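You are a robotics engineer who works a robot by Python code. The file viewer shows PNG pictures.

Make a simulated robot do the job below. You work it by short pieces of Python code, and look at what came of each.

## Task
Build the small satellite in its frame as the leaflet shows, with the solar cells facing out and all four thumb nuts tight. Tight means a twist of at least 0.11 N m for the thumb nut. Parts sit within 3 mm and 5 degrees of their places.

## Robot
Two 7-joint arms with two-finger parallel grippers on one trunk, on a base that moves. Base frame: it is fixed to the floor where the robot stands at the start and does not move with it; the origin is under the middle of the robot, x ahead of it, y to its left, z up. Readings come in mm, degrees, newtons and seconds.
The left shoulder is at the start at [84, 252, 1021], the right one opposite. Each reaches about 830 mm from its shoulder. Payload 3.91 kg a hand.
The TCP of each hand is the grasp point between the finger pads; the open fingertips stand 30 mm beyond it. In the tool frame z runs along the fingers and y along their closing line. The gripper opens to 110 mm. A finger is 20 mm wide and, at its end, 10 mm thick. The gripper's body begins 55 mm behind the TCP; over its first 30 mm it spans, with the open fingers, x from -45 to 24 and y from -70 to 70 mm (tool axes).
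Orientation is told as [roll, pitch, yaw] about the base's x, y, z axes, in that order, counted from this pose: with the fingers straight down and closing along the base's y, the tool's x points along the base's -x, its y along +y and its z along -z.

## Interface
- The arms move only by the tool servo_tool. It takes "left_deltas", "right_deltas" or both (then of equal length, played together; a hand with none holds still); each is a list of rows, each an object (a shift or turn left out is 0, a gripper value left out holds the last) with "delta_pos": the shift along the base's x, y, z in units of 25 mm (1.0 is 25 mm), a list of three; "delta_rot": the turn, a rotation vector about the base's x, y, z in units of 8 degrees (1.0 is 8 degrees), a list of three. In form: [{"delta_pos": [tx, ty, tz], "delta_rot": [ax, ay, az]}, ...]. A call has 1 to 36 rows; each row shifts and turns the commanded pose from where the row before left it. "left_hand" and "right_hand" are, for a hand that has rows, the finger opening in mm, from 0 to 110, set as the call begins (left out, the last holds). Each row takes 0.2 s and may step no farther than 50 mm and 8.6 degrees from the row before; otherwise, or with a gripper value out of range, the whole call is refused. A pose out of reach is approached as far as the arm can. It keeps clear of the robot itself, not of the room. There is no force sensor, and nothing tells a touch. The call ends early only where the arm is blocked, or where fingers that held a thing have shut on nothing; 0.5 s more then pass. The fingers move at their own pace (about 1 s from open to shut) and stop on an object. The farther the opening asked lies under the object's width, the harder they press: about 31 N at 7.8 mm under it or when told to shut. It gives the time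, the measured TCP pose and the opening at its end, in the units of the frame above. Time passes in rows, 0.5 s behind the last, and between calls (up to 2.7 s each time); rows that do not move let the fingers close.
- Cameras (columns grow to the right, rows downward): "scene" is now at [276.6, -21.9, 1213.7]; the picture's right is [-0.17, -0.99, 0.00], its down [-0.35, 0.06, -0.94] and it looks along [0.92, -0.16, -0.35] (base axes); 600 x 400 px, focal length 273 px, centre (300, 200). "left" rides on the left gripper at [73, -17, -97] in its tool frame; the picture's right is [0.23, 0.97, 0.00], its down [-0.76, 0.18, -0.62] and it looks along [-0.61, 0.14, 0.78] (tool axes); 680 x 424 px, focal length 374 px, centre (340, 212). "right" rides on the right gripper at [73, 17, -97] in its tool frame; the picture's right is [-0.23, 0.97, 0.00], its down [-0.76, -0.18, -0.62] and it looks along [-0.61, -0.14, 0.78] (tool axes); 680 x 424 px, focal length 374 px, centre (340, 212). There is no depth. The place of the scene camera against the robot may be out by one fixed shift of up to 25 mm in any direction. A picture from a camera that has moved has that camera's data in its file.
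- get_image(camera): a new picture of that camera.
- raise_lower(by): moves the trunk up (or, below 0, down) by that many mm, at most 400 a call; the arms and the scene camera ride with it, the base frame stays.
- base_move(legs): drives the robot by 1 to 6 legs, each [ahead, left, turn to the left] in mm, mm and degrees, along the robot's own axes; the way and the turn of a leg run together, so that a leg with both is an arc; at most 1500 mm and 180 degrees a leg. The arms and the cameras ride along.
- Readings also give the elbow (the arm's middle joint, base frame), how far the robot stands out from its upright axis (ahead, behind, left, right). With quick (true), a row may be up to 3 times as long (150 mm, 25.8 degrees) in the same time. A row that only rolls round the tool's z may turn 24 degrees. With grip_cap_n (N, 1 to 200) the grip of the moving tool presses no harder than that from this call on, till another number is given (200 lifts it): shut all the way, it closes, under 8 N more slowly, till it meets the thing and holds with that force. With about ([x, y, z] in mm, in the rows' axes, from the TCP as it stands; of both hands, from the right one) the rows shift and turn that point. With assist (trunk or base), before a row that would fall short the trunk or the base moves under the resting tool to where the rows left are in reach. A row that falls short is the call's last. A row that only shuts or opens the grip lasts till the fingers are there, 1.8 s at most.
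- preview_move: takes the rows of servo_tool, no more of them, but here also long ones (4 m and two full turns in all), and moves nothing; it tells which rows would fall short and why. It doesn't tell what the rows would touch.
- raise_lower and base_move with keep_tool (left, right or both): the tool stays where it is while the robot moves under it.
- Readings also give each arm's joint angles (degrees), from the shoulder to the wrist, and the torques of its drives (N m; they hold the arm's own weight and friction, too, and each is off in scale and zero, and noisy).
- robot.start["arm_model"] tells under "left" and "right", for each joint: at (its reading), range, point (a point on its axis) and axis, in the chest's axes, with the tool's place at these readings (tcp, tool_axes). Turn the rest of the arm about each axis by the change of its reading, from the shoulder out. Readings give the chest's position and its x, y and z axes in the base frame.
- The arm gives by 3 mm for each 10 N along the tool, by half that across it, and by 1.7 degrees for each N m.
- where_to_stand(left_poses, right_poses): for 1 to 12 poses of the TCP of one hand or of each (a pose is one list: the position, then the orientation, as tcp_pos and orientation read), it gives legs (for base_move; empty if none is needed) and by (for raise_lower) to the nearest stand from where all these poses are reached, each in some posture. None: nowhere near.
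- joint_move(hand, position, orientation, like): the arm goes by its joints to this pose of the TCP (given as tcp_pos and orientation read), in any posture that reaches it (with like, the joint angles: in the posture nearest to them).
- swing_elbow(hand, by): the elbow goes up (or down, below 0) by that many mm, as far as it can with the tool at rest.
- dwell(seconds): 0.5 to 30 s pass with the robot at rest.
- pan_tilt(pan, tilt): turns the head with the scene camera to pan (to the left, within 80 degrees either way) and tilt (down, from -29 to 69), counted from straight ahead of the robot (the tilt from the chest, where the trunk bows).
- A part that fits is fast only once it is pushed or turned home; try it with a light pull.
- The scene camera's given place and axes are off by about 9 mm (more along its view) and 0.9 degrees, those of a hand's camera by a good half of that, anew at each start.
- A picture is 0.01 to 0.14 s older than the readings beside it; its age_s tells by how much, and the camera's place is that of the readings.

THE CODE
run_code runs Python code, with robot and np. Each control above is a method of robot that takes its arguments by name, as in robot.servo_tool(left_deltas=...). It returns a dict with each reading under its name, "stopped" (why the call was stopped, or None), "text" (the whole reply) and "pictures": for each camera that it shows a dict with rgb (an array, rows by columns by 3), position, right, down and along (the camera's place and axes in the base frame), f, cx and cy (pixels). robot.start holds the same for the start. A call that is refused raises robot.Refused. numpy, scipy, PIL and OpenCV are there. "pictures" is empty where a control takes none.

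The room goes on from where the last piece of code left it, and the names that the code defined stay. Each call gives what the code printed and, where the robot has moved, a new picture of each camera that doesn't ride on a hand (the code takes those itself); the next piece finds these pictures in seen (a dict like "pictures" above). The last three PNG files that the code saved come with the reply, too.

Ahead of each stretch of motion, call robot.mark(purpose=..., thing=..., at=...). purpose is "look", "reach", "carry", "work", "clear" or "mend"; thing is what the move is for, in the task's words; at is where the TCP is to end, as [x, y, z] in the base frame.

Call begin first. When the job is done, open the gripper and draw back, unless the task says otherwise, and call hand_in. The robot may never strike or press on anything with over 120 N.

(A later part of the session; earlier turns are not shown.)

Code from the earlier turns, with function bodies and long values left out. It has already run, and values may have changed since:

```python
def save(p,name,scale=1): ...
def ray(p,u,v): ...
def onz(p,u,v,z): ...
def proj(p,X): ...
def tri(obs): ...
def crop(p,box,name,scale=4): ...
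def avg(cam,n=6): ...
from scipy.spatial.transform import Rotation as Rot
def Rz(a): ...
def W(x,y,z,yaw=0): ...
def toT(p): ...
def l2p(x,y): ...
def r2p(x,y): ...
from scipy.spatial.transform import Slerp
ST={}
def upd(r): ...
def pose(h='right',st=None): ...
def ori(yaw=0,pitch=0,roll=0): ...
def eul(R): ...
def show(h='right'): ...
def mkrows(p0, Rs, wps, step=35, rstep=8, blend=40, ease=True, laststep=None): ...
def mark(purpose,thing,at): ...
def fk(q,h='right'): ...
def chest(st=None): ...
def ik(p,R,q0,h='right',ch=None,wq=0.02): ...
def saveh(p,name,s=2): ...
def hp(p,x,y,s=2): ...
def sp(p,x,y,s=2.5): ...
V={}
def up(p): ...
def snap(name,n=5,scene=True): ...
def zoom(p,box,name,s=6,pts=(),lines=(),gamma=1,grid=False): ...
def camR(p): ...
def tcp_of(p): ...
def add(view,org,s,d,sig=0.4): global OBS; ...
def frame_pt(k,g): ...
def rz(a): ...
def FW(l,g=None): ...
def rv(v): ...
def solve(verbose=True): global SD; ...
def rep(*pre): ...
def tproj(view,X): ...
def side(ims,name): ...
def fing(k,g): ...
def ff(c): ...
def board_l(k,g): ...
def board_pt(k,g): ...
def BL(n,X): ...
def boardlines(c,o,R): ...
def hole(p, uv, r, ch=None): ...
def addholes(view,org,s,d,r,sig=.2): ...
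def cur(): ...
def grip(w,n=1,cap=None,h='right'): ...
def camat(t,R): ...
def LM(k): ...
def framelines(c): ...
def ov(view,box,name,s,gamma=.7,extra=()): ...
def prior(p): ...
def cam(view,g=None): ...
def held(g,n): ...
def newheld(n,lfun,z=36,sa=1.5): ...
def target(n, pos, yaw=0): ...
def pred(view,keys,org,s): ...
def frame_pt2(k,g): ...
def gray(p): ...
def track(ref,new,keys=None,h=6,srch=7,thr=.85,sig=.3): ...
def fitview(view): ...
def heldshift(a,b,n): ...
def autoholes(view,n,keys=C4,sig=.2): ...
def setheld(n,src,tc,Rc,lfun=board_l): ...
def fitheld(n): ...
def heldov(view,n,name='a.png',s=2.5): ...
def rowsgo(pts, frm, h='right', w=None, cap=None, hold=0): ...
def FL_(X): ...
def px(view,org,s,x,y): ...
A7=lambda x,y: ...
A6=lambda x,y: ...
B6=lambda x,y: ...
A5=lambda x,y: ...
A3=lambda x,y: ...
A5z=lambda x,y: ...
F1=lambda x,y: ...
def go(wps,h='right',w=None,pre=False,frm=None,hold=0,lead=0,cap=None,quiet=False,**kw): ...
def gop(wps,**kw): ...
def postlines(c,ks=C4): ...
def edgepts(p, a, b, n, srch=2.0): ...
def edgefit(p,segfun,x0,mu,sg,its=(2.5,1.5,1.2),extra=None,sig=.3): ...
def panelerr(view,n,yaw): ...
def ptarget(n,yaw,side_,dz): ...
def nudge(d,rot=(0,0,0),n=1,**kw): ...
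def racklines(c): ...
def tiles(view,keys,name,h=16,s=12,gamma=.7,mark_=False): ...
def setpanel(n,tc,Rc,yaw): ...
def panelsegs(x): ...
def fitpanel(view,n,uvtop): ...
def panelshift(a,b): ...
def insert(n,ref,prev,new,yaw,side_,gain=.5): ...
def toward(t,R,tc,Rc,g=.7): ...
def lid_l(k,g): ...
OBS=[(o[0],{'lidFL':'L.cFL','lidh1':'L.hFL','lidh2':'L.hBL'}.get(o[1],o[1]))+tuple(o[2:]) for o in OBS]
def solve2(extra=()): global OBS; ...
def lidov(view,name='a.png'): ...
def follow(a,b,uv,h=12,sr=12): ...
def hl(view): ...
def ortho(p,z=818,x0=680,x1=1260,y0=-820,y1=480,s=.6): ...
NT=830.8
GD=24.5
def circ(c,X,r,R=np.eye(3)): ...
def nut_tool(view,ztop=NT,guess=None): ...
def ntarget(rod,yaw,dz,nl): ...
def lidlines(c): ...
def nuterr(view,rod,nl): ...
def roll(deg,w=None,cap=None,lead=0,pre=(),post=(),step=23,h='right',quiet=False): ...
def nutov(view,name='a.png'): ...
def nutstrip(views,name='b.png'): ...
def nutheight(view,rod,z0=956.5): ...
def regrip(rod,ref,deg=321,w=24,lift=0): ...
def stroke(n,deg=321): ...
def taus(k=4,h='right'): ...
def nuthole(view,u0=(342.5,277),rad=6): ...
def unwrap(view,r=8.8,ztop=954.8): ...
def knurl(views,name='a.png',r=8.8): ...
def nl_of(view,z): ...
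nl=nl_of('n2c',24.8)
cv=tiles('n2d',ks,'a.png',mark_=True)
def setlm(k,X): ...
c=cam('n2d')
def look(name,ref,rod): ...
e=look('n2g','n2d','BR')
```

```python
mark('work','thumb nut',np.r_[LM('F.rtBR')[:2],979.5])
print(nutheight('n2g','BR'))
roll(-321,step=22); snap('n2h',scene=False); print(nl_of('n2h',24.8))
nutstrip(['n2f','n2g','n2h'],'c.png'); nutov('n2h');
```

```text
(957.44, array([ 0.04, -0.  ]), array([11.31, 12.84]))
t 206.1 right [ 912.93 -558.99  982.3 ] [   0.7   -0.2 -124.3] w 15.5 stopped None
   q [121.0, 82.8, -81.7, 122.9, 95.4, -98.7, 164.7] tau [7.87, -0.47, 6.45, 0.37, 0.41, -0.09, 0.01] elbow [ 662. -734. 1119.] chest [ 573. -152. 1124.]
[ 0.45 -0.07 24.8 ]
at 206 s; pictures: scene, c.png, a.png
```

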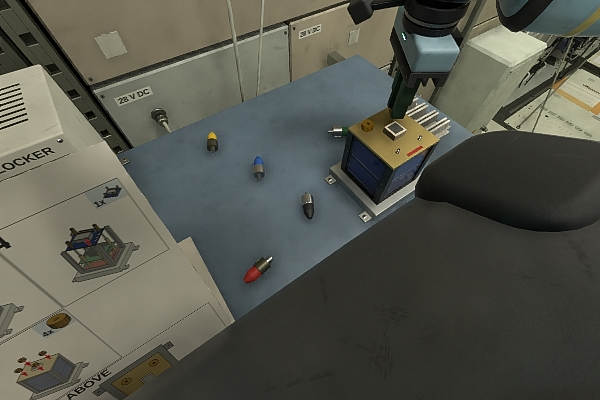

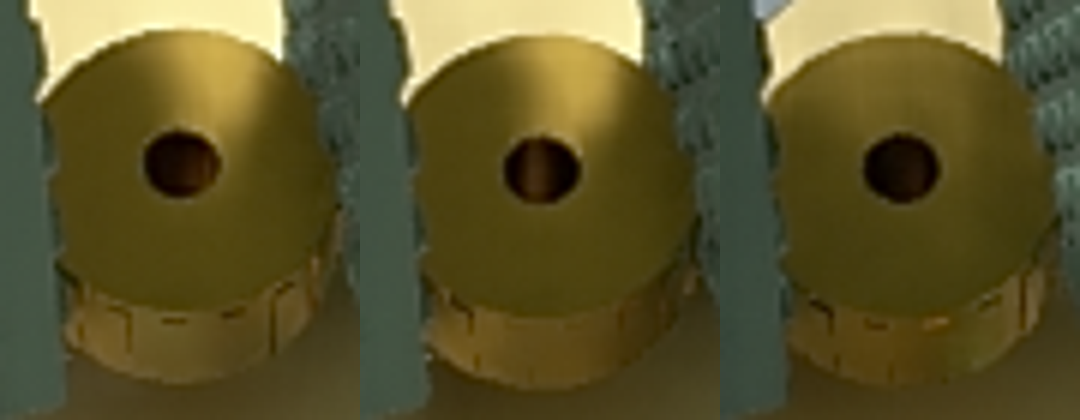

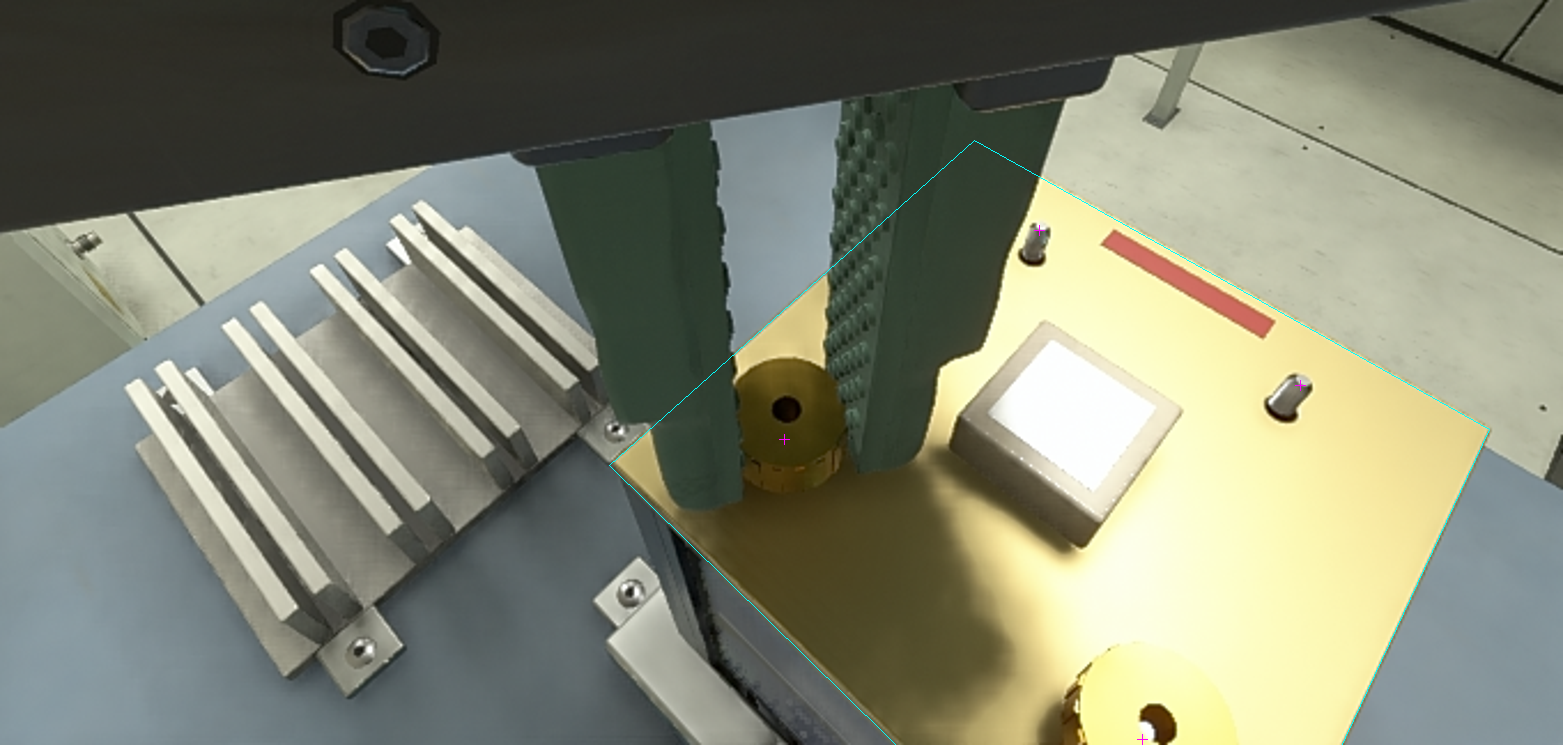

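```python
n=regrip('BR','n2d')
h1=nutheight(n,'BR')[0]
if h1<957.05:
    stroke(n); n=regrip('BR','n2d')
```

```text
tracked ['F.scBR', 'ntBL', 'lcBL2', 'lcBR2', 'rk2b', 'F.eiBR']
q4 n 6 med 0.11 d [ 0.22 -0.5  -0.29  0.06 -0.01  0.03] dropped []
height (956.86, array([ 0.16, -0.  ]), array([11.23, 12.91])) d [ 0.25 -0.26  0.05]
t 210.9 right [ 913.52 -558.28  981.4 ] [   0.5   -0.2 -162.8] w 16.1 stopped None
   q [116.7, 82.5, -77.4, 122.6, 95.2, -99.5, -156.7] tau [9.55, 0.64, 7.3, -0.23, -0.01, 0.02, -0.01] elbow [ 663. -733. 1118.] chest [ 573. -152. 1125.]
t 215.1 right [ 913.7  -557.92  980.1 ] [   0.3   -0.3 -124.1] w 15.7 stopped None
   q [114.0, 82.6, -75.1, 122.6, 94.8, -99.2, 164.4] tau [12.08, 1.27, 9.23, -0.36, -0.09, -0.13, -0.03] elbow [ 663. -735. 1120.] chest [ 573. -153. 1126.]
tracked ['F.scBR', 'ntBL', 'lcBL2', 'lcBR2', 'rk2b', 'F.eiBR']
q5 n 6 med 0.09 d [ 0.09 -0.2   0.22  0.04 -0.01  0.03] dropped []
height (956.28, array([ 0.17, -0.  ]), array([11.6 , 12.82])) d [ 0.7  -0.54 -0.57]
t 220.7 right [ 913.38 -558.54  980.9 ] [   0.6   -0.3 -162.9] w 15.9 stopped None
   q [110.5, 82.2, -71.1, 122.6, 94.6, -100.3, -156.5] tau [9.54, 1.48, 7.22, -0.09, -0.06, 0.02, -0.01] elbow [ 666. -732. 1117.] chest [ 573. -153. 1126.]
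at 221 s; pictures: scene, b.png
```

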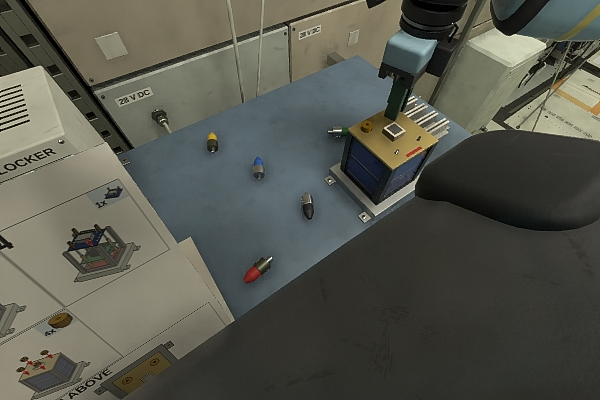

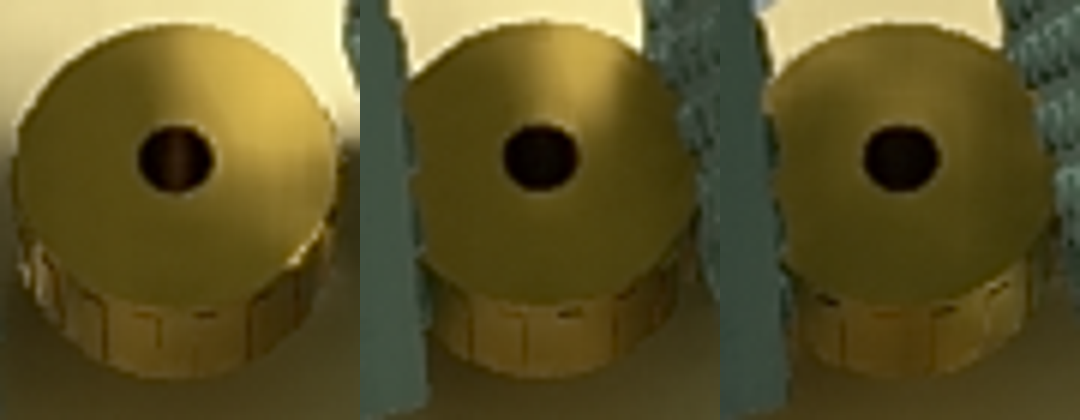

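```python
def twist(deg,tail=12,cap=None,h='right',step=22,w=None):
    m=deg-tail; k=int(np.ceil(m/step+.7)) if m>0 else 0; wt=np.ones(k)
    if k>2: wt[0]=.7;wt[-1]=.6
    an=[m*x/wt.sum() for x in wt]+[3]*int(round(tail/3))
    a={h+'_deltas':[{'delta_rot':[0,0,-float(x)/8]} for x in an]}
    if cap: a['grip_cap_n']=cap
    if w is not None: a[h+'_hand']=w
    r=upd(robot.servo_tool(**a)); show(h)
    if r['stopped']: print('STOPPED',r['text'])
    return r[h+'_joint torques'][6]
stroke(n); n=regrip('BR','n2d')
twist(321,tail=9); snap(n+'e',scene=False); knurl([n+'c',n+'e'])
```

```text
t 224.3 right [ 913.24 -559.26  979.6 ] [   0.4   -0.2 -124.1] w 15.6 stopped None
   q [112.7, 82.5, -73.8, 122.6, 94.7, -99.4, 164.4] tau [9.08, 1.65, 7.6, -0.2, 0.03, 0.05, -0.01] elbow [ 667. -730. 1118.] chest [ 573. -153. 1127.]
tracked ['F.scBR', 'ntBL', 'lcBL2', 'lcBR2', 'rk2b', 'F.eiBR']
q6 n 6 med 0.08 d [ 0.43  0.5   0.11  0.02  0.01 -0.03] dropped []
height (955.65, array([ 0.21, -0.  ]), array([11.3 , 12.72])) d [ 0.38  0.19 -0.88]
t 229.2 right [ 913.29 -558.72  979.9 ] [   0.5   -0.2 -163.2] w 16.0 stopped None
   q [108.7, 82.1, -69.3, 122.5, 94.4, -100.4, -156.2] tau [8.41, 2.33, 6.79, 0.03, 0.0, 0.12, 0.02] elbow [ 668. -732. 1115.] chest [ 573. -153. 1126.]
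t 233.0 right [ 913.42 -559.12  979.2 ] [   0.3   -0.2 -123.9] w 15.4 stopped None
   q [109.8, 82.2, -70.6, 122.5, 94.5, -100.0, 164.5] tau [9.55, 0.28, 7.81, 0.1, 0.09, 0.66, 0.0] elbow [ 665. -730. 1114.] chest [ 573. -153. 1126.]
q6c 4.5
q6e 43.3
at 233 s; pictures: scene, b.png, a.png
```

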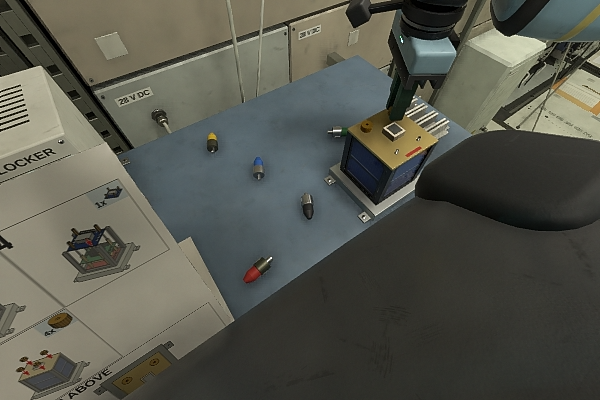

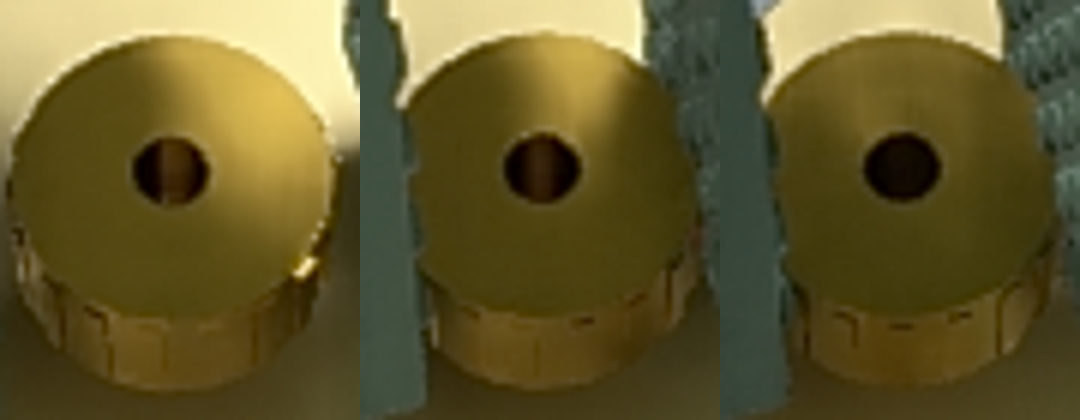

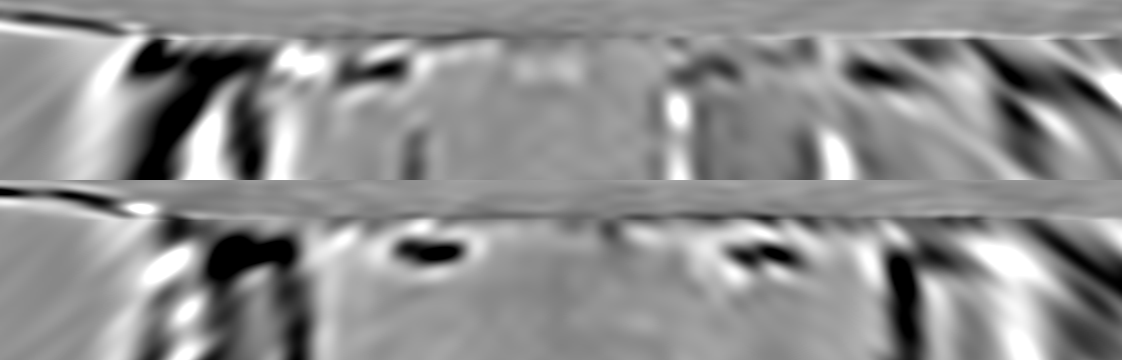

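```python
roll(220,w=24,lead=1,quiet=True); nudge([0,0,-.4],w=0,hold=1,cap=26); snap('n2m',scene=False)
twist(130,tail=12); snap('n2n',scene=False); knurl(['n2m','n2n'])
```

```text
t 237.0 right [ 914.8  -559.27  979.4 ] [ 0.5 -0.2 96.4] w 15.8 stopped None
   q [110.4, 82.2, -71.4, 121.9, 95.2, -99.9, -56.2] tau [8.5, 1.57, 6.56, -0.07, 0.02, 0.05, -0.04] elbow [ 666. -730. 1117.] chest [ 573. -153. 1127.]
t 239.5 right [ 912.76 -558.    978.9 ] [  0.5  -0.2 -33.8] w 15.8 stopped None
   q [108.6, 82.6, -69.4, 122.6, 94.7, -99.3, 74.0] tau [9.11, 1.69, 7.43, -0.11, 0.01, -0.03, -0.01] elbow [ 662. -729. 1114.] chest [ 573. -153. 1126.]
n2m -96.0
n2n 133.7
at 239 s; pictures: scene, a.png
```

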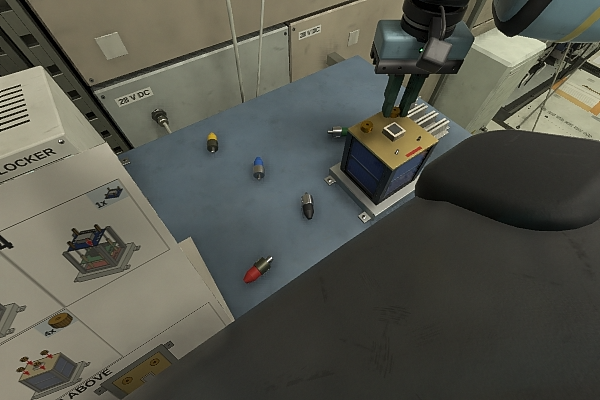

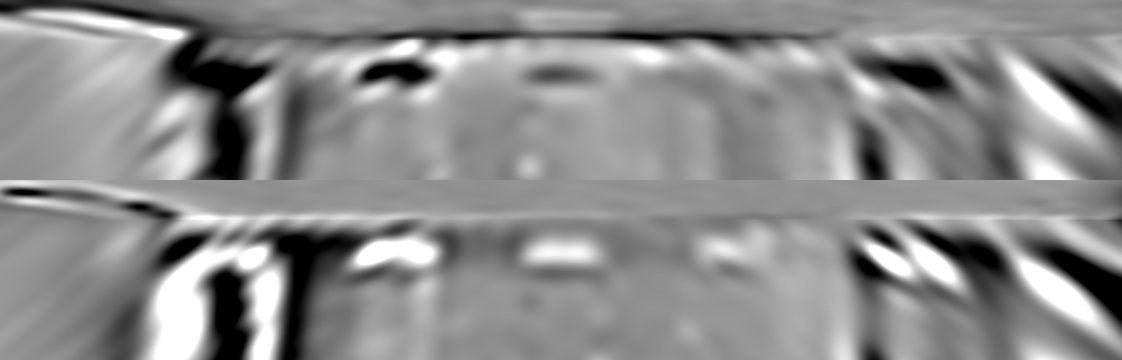

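```python
twist(90,tail=12); snap('n2o',scene=False); knurl(['n2m','n2n','n2o'])
```

```text
t 241.6 right [ 915.71 -557.93  979.5 ] [   0.4   -0.3 -123.6] w 16.4 stopped None
   q [110.8, 82.4, -71.8, 122.7, 94.4, -99.5, 164.2] tau [9.09, 1.2, 7.3, -0.49, -0.04, -0.05, 0.21] elbow [ 664. -730. 1118.] chest [ 573. -153. 1126.]
n2m -96.0
n2n 133.7
n2o 43.9
at 242 s; pictures: scene, a.png
```

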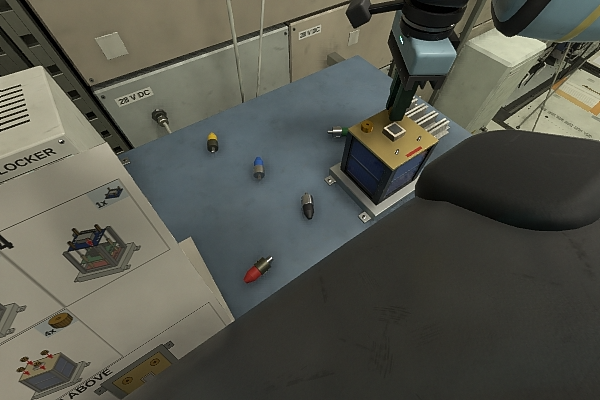

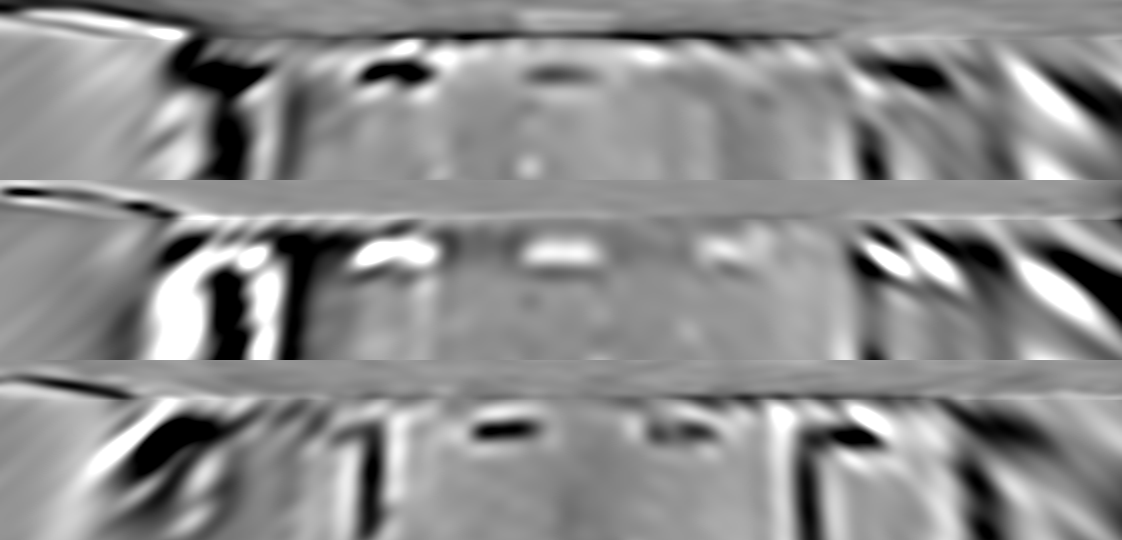

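```python
taus(2)
print([k for k in V.keys()])
```

```text
tau7 [0.1, 0.11] mean 0.105 w 16.3 t 242.6
['r2', 'r3', 'r5', 'f1', 's_f1', 'red1', 's_red1', 'red2', 's_red2', 'red3', 's_red3', 'red4', 's_red4', 'red5', 'red6', 's_red6', 'red7', 's_red7', 'red8', 'red9', 'red10', 's_red10', 'red11', 'g1', 's_g1', 'g2', 'g3', 'g4', 'g5', 'g6', 'b1', 's_b1', 'b2', 'b3', 'b4', 'b5', 'b6', 'p1a', 's_p1a', 'p1b', 'p1c', 'p1d', 's_p1d', 'p1e', 'p1f', 'p1g', 'p1h', 's_p1h', 'p2a', 'p2b', 'p2d', 's_p2d', 'p2e', 'p2f', 'p2h', 's_p2h', 'p3a', 's_p3a', 'p3b', 'p3d', 's_p3d', 'p3e', 'p3f', 'p3g', 'p3h', 's_p3h', 'p4a', 's_p4a', 'p4b', 'p4d', 's_p4d', 'p4e', 'p4g', 'p4h', 's_p4h', 'l1', 's_l1', 'l2', 'l3', 'l4', 'l5', 'l6', 's_look', 'n1a', 's_n1a', 'n1b', 'n1c', 'n1d', 'n1e', 'n1f', 'n1g', 'n1h', 'n1i', 'n1j', 'n1k', 'n1l', 'n1m', 'q1', 'q1c', 'q1e', 'q2', 'q2c', 'q2e', 'q3', 'q3c', 'q3e', 'q3f', 'q3g', 'q3h', 'n1z', 'n2a', 's_n2a', 'n2b', 'n2c', 'n2d', 's_n2d', 'n2e', 'n2f', 'n2g', 'n2h', 'q4', 'q4c', 'q4e', 'q5', 'q5c', 'q5e', 'q6', 'q6c', 'q6e', 'n2m', 'n2n', 'n2o']
at 243 s; pictures: scene
```

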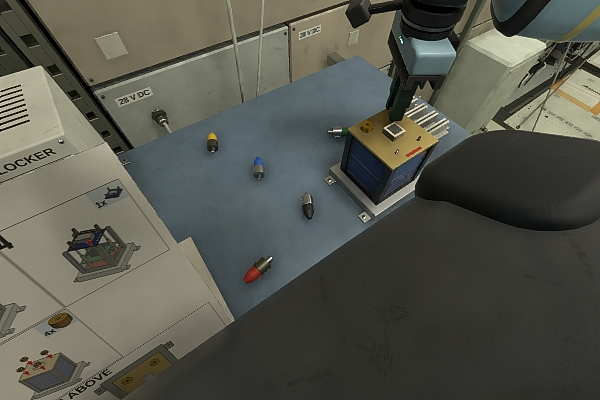

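```python
XA=np.array([798,-231,NT])
for k in V:
    c=cam(k) if not k.startswith('s_') else V[k]
    if (XA-c['position'])@c['along']>0:
        u=proj(c,XA); H,W=c['rgb'].shape[:2]
        if 0<u[0]<W and (0 if k.startswith('s_') else 200-u[0]*.16)<u[1]<H: print(k,u,np.round(c['position']))
Lv=up(toT(avg('left'))); print(proj(Lv,XA),Lv['position'])
zoom(Lv,(0,0,680,424),'a.png',2,gamma=.8)
for j in robot.start['arm_model']['right']['joints'] if 'joints' in robot.start['arm_model']['right'] else [robot.start['arm_model']['right']]: print(j)
```

```text
r2 [162.93 313.13] [ 586. -386. 1224.]
r3 [190.09 345.23] [ 587. -385. 1322.]
s_f1 [269.17 282.52] [ 705. -243. 1236.]
s_red1 [269.05 282.4 ] [ 704. -243. 1236.]
s_red2 [269.15 282.39] [ 704. -243. 1237.]
s_red3 [311.72 278.89] [ 722. -184. 1236.]
s_red4 [312.1 278.8] [ 722. -183. 1236.]
s_red6 [312.18 278.89] [ 722. -183. 1236.]
s_red7 [312.03 278.82] [ 722. -183. 1236.]
s_red10 [311.98 278.84] [ 722. -183. 1236.]
s_g1 [311.81 278.7 ] [ 721. -183. 1238.]
s_b1 [311.99 278.83] [ 722. -183. 1236.]
s_p1a [312.41 279.04] [ 723. -183. 1233.]
s_p1d [312.33 279.08] [ 723. -183. 1233.]
s_p1h [312.49 278.69] [ 722. -182. 1233.]
s_p2d [312.48 279.1 ] [ 723. -183. 1232.]
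s_p2h [312.49 279.05] [ 723. -183. 1232.]
s_p3a [312.4  279.04] [ 723. -183. 1234.]
s_p3d [312.24 279.03] [ 723. -183. 1233.]
s_p3h [312.34 279.  ] [ 723. -183. 1233.]
s_p4a [312.34 278.99] [ 723. -183. 1233.]
s_p4d [312.4  279.11] [ 723. -183. 1233.]
s_p4h [312.48 279.07] [ 723. -183. 1233.]
s_l1 [312.29 278.96] [ 723. -183. 1233.]
n1a [ 82.96 324.8 ] [ 998. -539.  996.]
s_n1a [283.48 304.36] [ 719. -204. 1239.]
s_n2a [283.56 304.38] [ 719. -204. 1238.]
s_n2d [283.49 304.42] [ 719. -204. 1238.]
[648.22 826.88] [ 805.04  133.24 1317.3 ]
{'at': [27.86, 134.55, 45.83, 113.58, 144.5, -96.42, 48.68], 'range': [[-66.0, 170.0], [-23.0, 147.0], [-147.0, 147.0], [2.0, 144.0], [-164.0, 164.0], [-115.0, 115.0], [-172.0, 172.0]], 'point': [[20.0, -182.0, 0.0], [20.0, -252.0, 0.0], [-12.7, -323.2, 61.9], [-77.8, -474.1, 229.7], [-35.4, -414.3, 301.8], [64.2, -258.4, 398.8], [95.4, -258.4, 353.5]], 'axis': [[0.0, -1.0, 0.0], [-0.8841, 0.0, -0.4673], [-0.3278, -0.7127, 0.6202], [-0.8662, 0.4887, 0.1038], [0.4768, 0.7463, 0.4645], [0.6184, -0.6603, 0.4262], [0.5676, 0.0001, -0.8233]], 'slides': [False, False, False, False, False, False, False], 'tcp': [172.0, -258.4, 242.4], 'tool_axes': [[-0.8233, 0.0001, -0.5676], [0.0, 1.0, 0.0001], [0.5676, 0.0001, -0.8233]]}
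at 243 s; pictures: a.png
```

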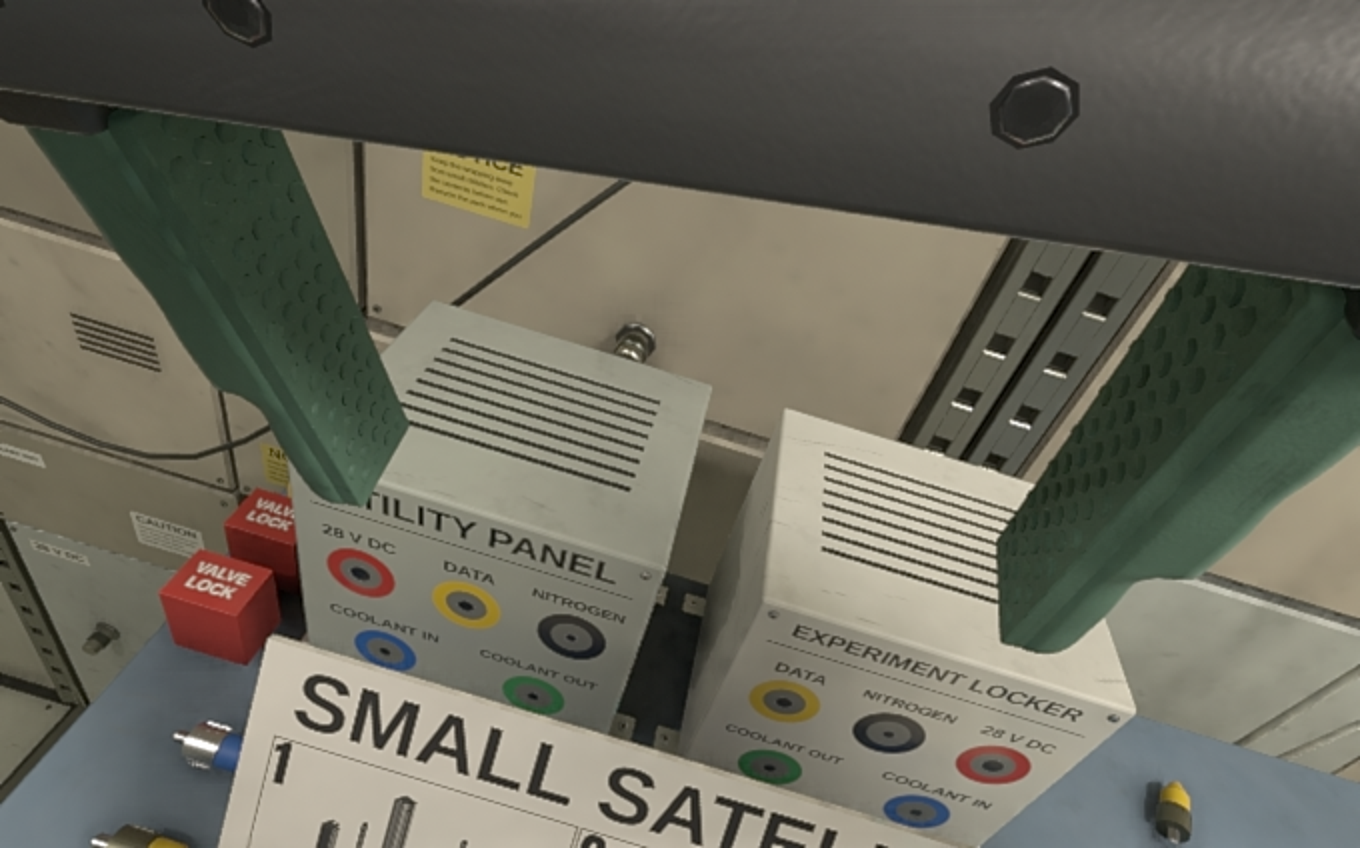

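```python
XD=np.array([1029,70,NT])
ims=[]
for k in ['r2','r3','n1a']:
    c=cam(k);u=proj(c,XA); o=np.clip((u-[65,65]).astype(int),0,[550,294]); ims.append(zoom(V[k],(o[0],o[1],o[0]+130,o[1]+130),'a.png',4,gamma=.8,pts=[u]))
side(ims,'a.png')
zoom(V['n1a'],(0,0,680,424),'b.png',2,gamma=.8)
for k in V:
    c=cam(k) if not k.startswith('s_') else V[k]
    if (XD-c['position'])@c['along']>0 and not k.startswith('s_'):
        u=proj(c,XD); H,W=c['rgb'].shape[:2]
        if 0<u[0]<W and (200-u[0]*.16)<u[1]<H: print(k,u,np.round(c['position']))
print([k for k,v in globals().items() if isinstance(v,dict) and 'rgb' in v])
```

```text
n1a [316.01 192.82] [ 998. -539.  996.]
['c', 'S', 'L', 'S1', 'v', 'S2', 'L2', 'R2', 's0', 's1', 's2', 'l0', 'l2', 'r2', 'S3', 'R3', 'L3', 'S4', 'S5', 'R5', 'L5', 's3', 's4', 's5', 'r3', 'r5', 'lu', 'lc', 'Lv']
at 243 s; pictures: a.png, b.png
```

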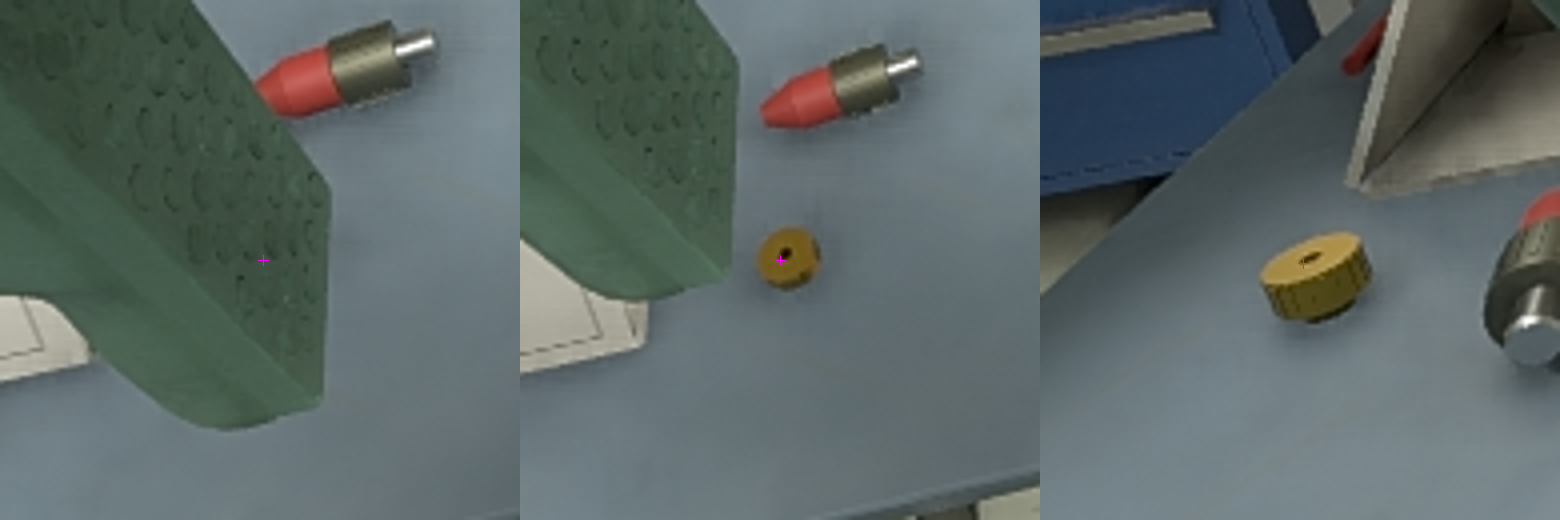

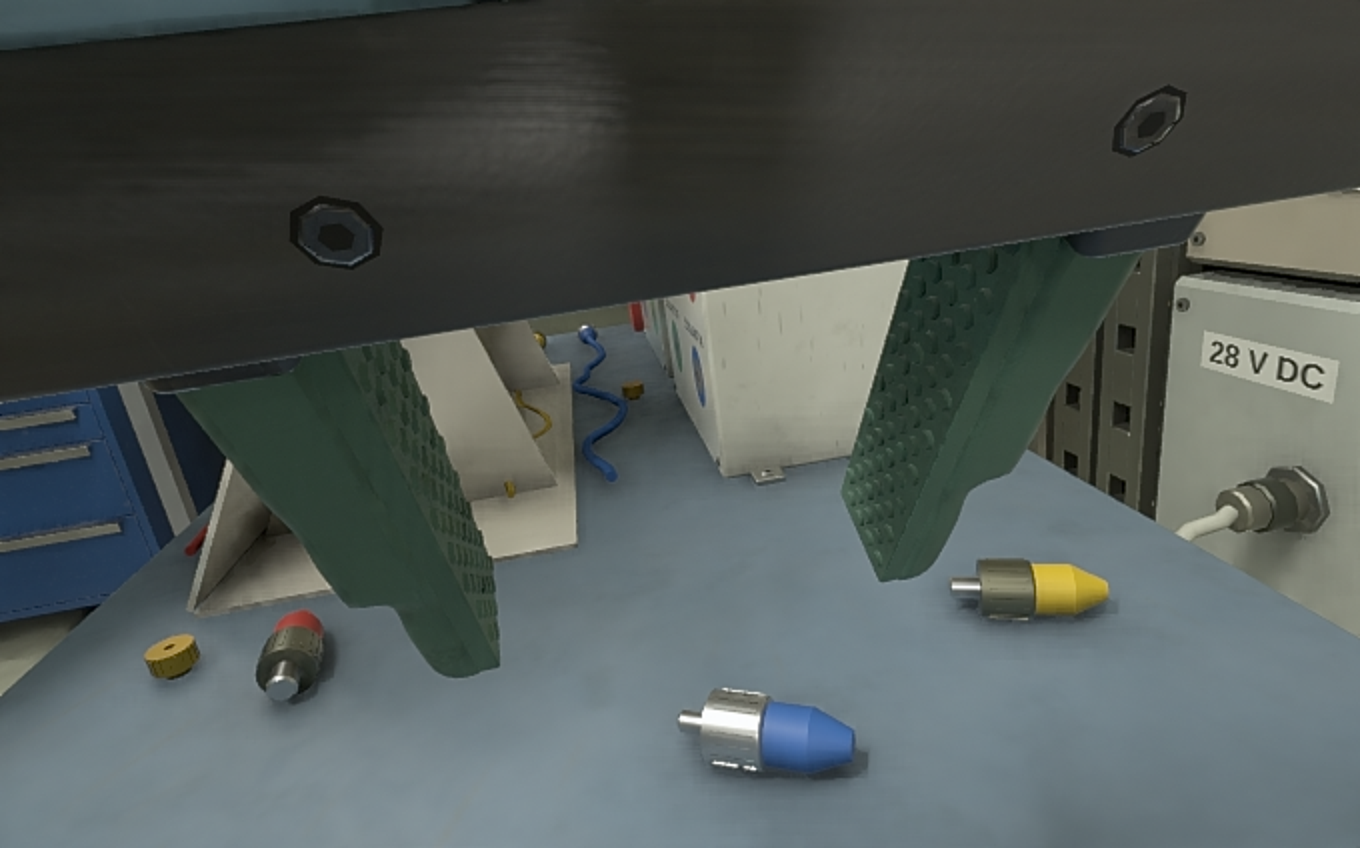

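```python
c=cam('n1a'); XA=onz(c,169.5/2,647/2,NT); print(XA,[onz(c,x/2,y/2,z) for x,y,z in [(258,672,829),(275,625,829),(188,608,823),(0,697,817.5),(200,514,817.5)]],ST['stands out'])
pp,Rp=pose(); hov=np.r_[XA[:2],NT+GD+16]
wps=[(np.array([905,-480,1012.]),ori(-65)),(np.array([870,-380,1005.]),ori(0)),(hov+[3,-25,75],ori(52)),(hov,ori(60))]
print(go([(pp+[0,0,18],None)]+wps,pre=True))
q=np.array(ST['right_joint angles'],float)
for p_,R_ in wps:
    q,e,el=ik(p_,R_,q); print(q.round(0),round(e,1),el.round(0))
```

```text
[ 798.68 -229.31  830.8 ] [array([ 846.44, -260.51,  829.  ]), array([ 840.48, -224.24,  829.  ]), array([ 781.07, -178.37,  823.  ]), array([ 719.26, -220.31,  817.5 ]), array([718.88, -25.44, 817.5 ])] [471.0, 298.0, 602.0, 647.0]
26 every row is in reach
True
[ 114.   72.  -68.  128.  100. -105.  122.] 0.0 [ 721. -713. 1119.]
[ 114.   57.  -67.  137.  102. -105.   81.] 0.0 [ 797. -668. 1111.]
[ 109.   29.  -77.  142.   93. -102.   61.] 4.1 [ 893. -541. 1075.]
[102.  26. -89. 140.  76. -97.  53.] 0.0 [ 891. -522. 1029.]
at 243 s; pictures: scene
```

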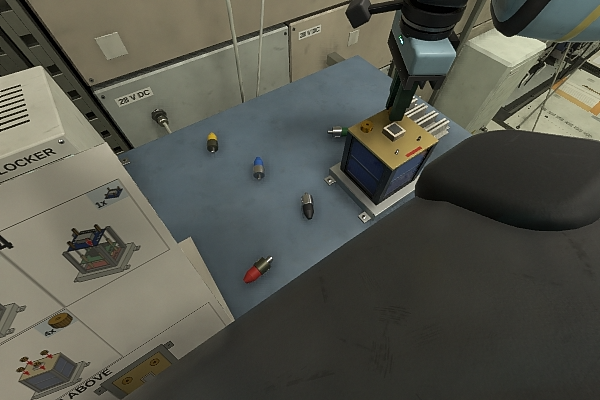

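```python
pp,Rp=pose()
mark('clear','thumb nut',pp+[0,0,130])
go([(pp+[0,0,10],None)],frm=(pp,Rp),w=24,lead=2,step=12)
snap('n2z',scene=False)
r=upd(robot.raise_lower(by=120)); show(); print(r['stopped'],r['trunk travel left (down, up)'],r['chest axes'])
snap('n3_0')
zoom(V['n3_0'],(0,0,680,424),'a.png',2,gamma=.8)
zoom(V['s_n3_0'],(0,0,600,400),'b.png',2,gamma=.8)
Lv2=up(toT(avg('left')));zoom(Lv2,(0,0,680,424),'c.png',2,gamma=.8);
```

```text
t 244.0 right [ 912.7  -558.99  988.7 ] [   0.5   -0.2 -123.7] w 24.6 stopped None
   q [111.7, 82.2, -70.8, 122.4, 95.4, -101.1, 164.3] tau [9.1, 0.95, 7.0, -0.46, -0.01, 0.07, -0.01] elbow [ 663. -730. 1118.] chest [ 573. -153. 1126.]
t 246.1 right [ 914.18 -558.73 1107.7 ] [   0.3   -0.2 -123.8] w 24.6 stopped None
   q [71.9, 70.6, -46.7, 112.0, 86.9, -108.2, 161.2] tau [12.34, 5.84, 7.47, 0.95, 0.1, -0.07, 0.04] elbow [ 663. -709. 1203.] chest [ 519. -153. 1251.]
None [-501.0, 13.0] [[0.8756, 0.4469, -0.1835], [-0.4546, 0.8907, 0.0], [0.1634, 0.0834, 0.983]]
at 246 s; pictures: scene, a.png, b.png, c.png
```

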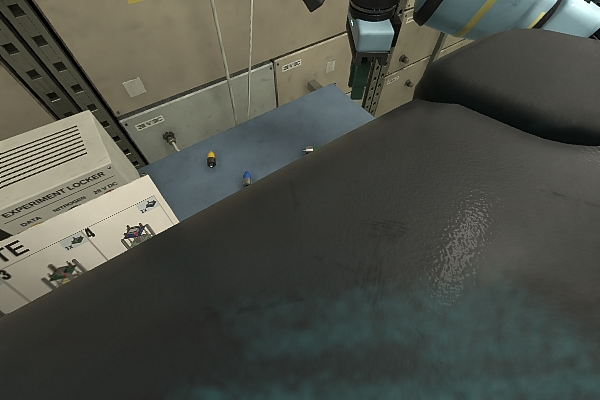

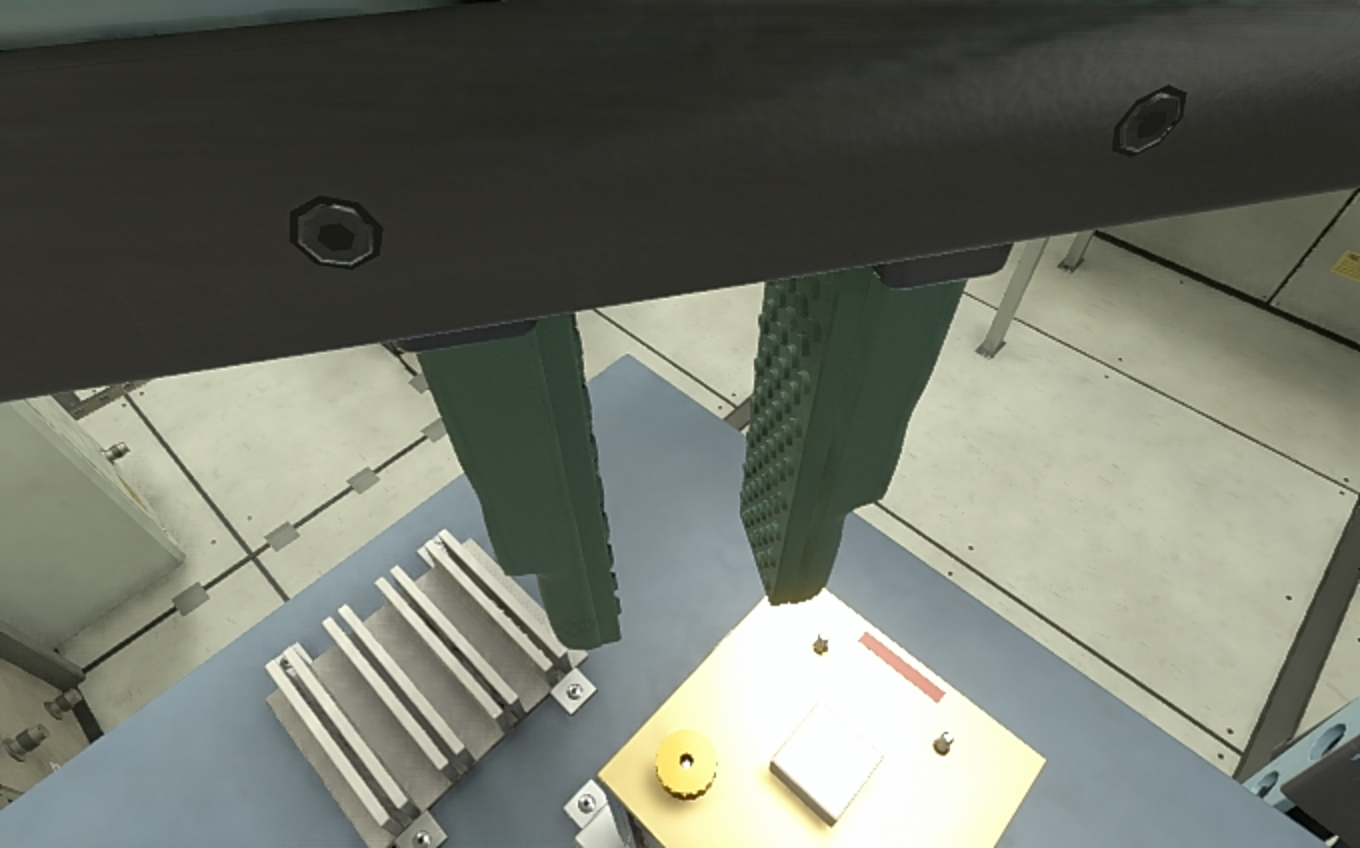

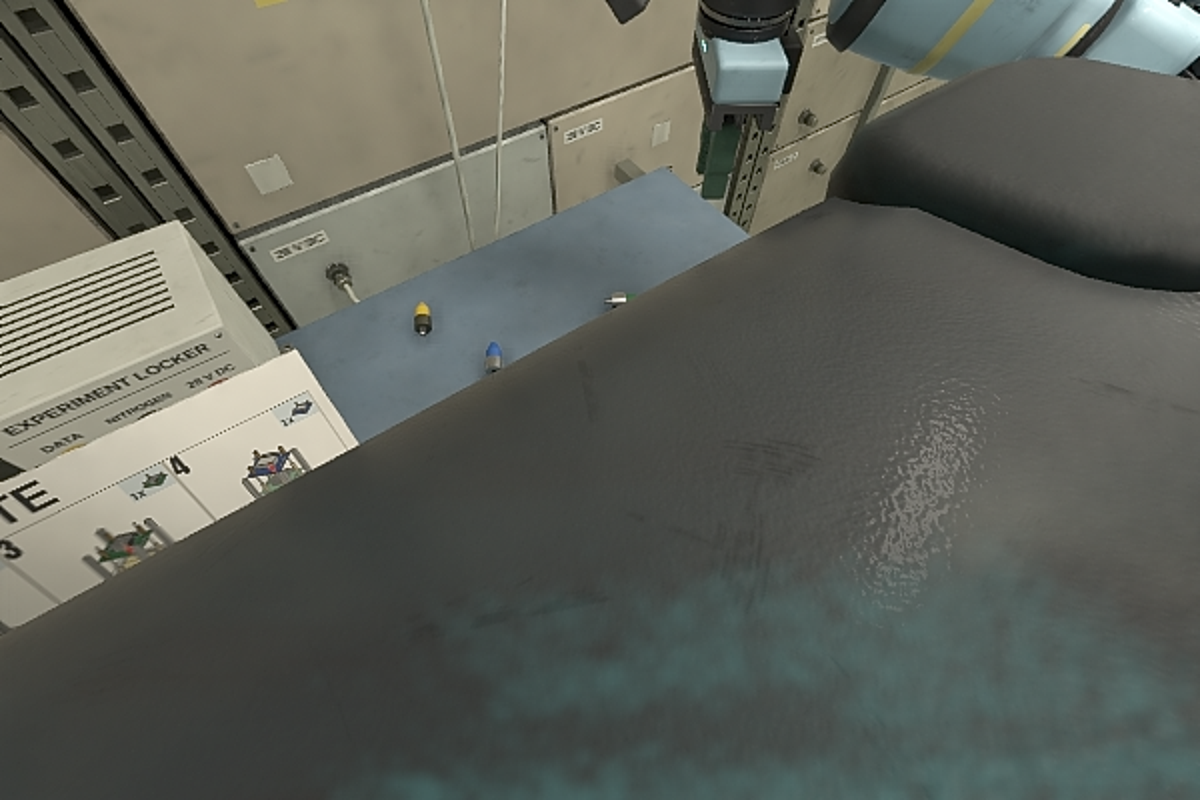

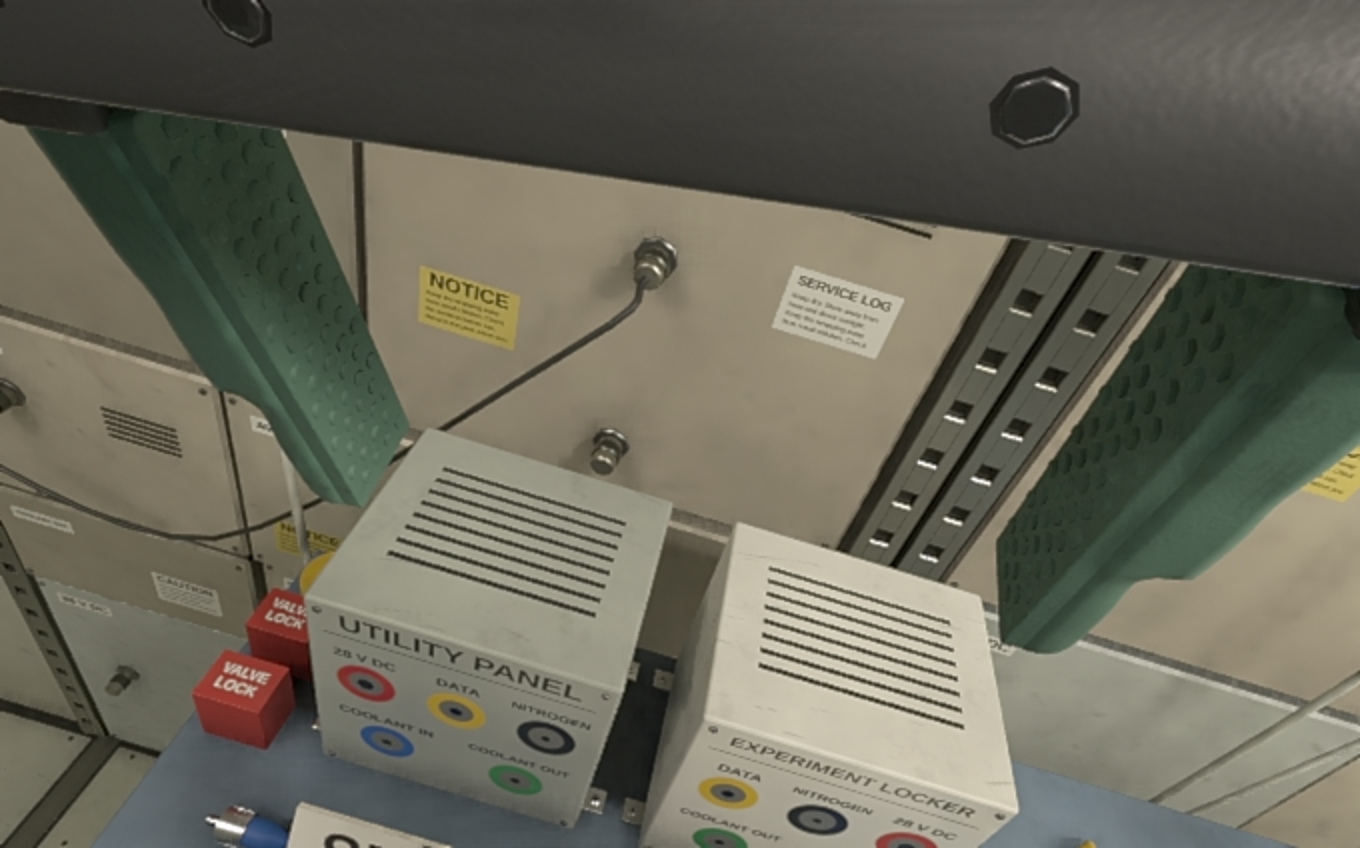

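```python
pp,Rp=pose(); hov=np.r_[XA[:2],NT+GD+16]
wps=[(np.array([880,-450,1070.]),ori(-55)),(np.array([835,-335,1015.]),ori(10)),(hov+[2,-20,70],ori(52)),(hov,ori(60))]
print(go(wps,pre=True))
def sim(wps,q=None,ch=None,h='right',p0=None,k=6):
    q=np.array(ST[h+'_joint angles'],float) if q is None else q; a,Ra=p0 or pose(h)
    for p_,R_ in wps:
        R_=Ra if R_ is None else R_
        sl=Slerp([0,1],Rot.from_matrix([Ra,R_]))
        for s in np.linspace(0,1,k+1)[1:]: q,e,el=ik(a+(p_-a)*s,sl(s).as_matrix(),q,h,ch)
        a,Ra=p_,R_; print(q.round(0),round(e,1),el.round(0))
    return q
sim(wps);
```

```text
26 every row is in reach
True
[  70.   62.  -52.  126.   85. -107.  114.] 0.0 [ 702. -687. 1174.]
[  69.   46.  -65.  134.   76. -106.   71.] 0.0 [ 761. -625. 1128.]
[  67.   32.  -81.  130.   62. -101.   41.] 0.0 [ 791. -555. 1087.]
[ 63.  29. -88. 122.  53. -93.  32.] 0.0 [ 783. -538. 1061.]
at 246 s; pictures: scene
```

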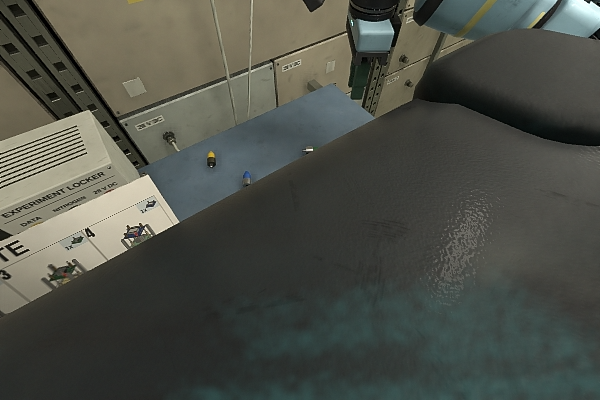

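```python
mark('reach','thumb nut',hov-[0,0,16])
wps=[(np.array([880,-450,1070.]),ori(-55)),(np.array([835,-335,1015.]),ori(10)),(hov+[0,-8,55],ori(60))]
gop(wps,w=34)
snap('n3a',scene=False)
nl_,X,uv,ax=nut_tool('n3a',guess=XA); print(nl_,X,uv,ax)
zoom(V['n3a'],(0,0,680,424),'a.png',2,gamma=.8,pts=[uv]);
```

```text
25 every row is in reach
t 251.6 right [ 797.71 -237.09  927.  ] [-0.2  0.1 60. ] w 34.4 stopped None
   q [71.0, 29.9, -87.2, 127.6, 62.5, -95.8, 35.7] tau [13.21, 0.19, 6.37, 3.06, 0.01, 0.08, 0.01] elbow [ 802. -546. 1100.] chest [ 518. -154. 1252.]
[-4.88  0.71 96.25] [ 799.02 -233.    830.8 ] [338.05 339.51] [8.43 8.71]
at 252 s; pictures: scene, a.png
```

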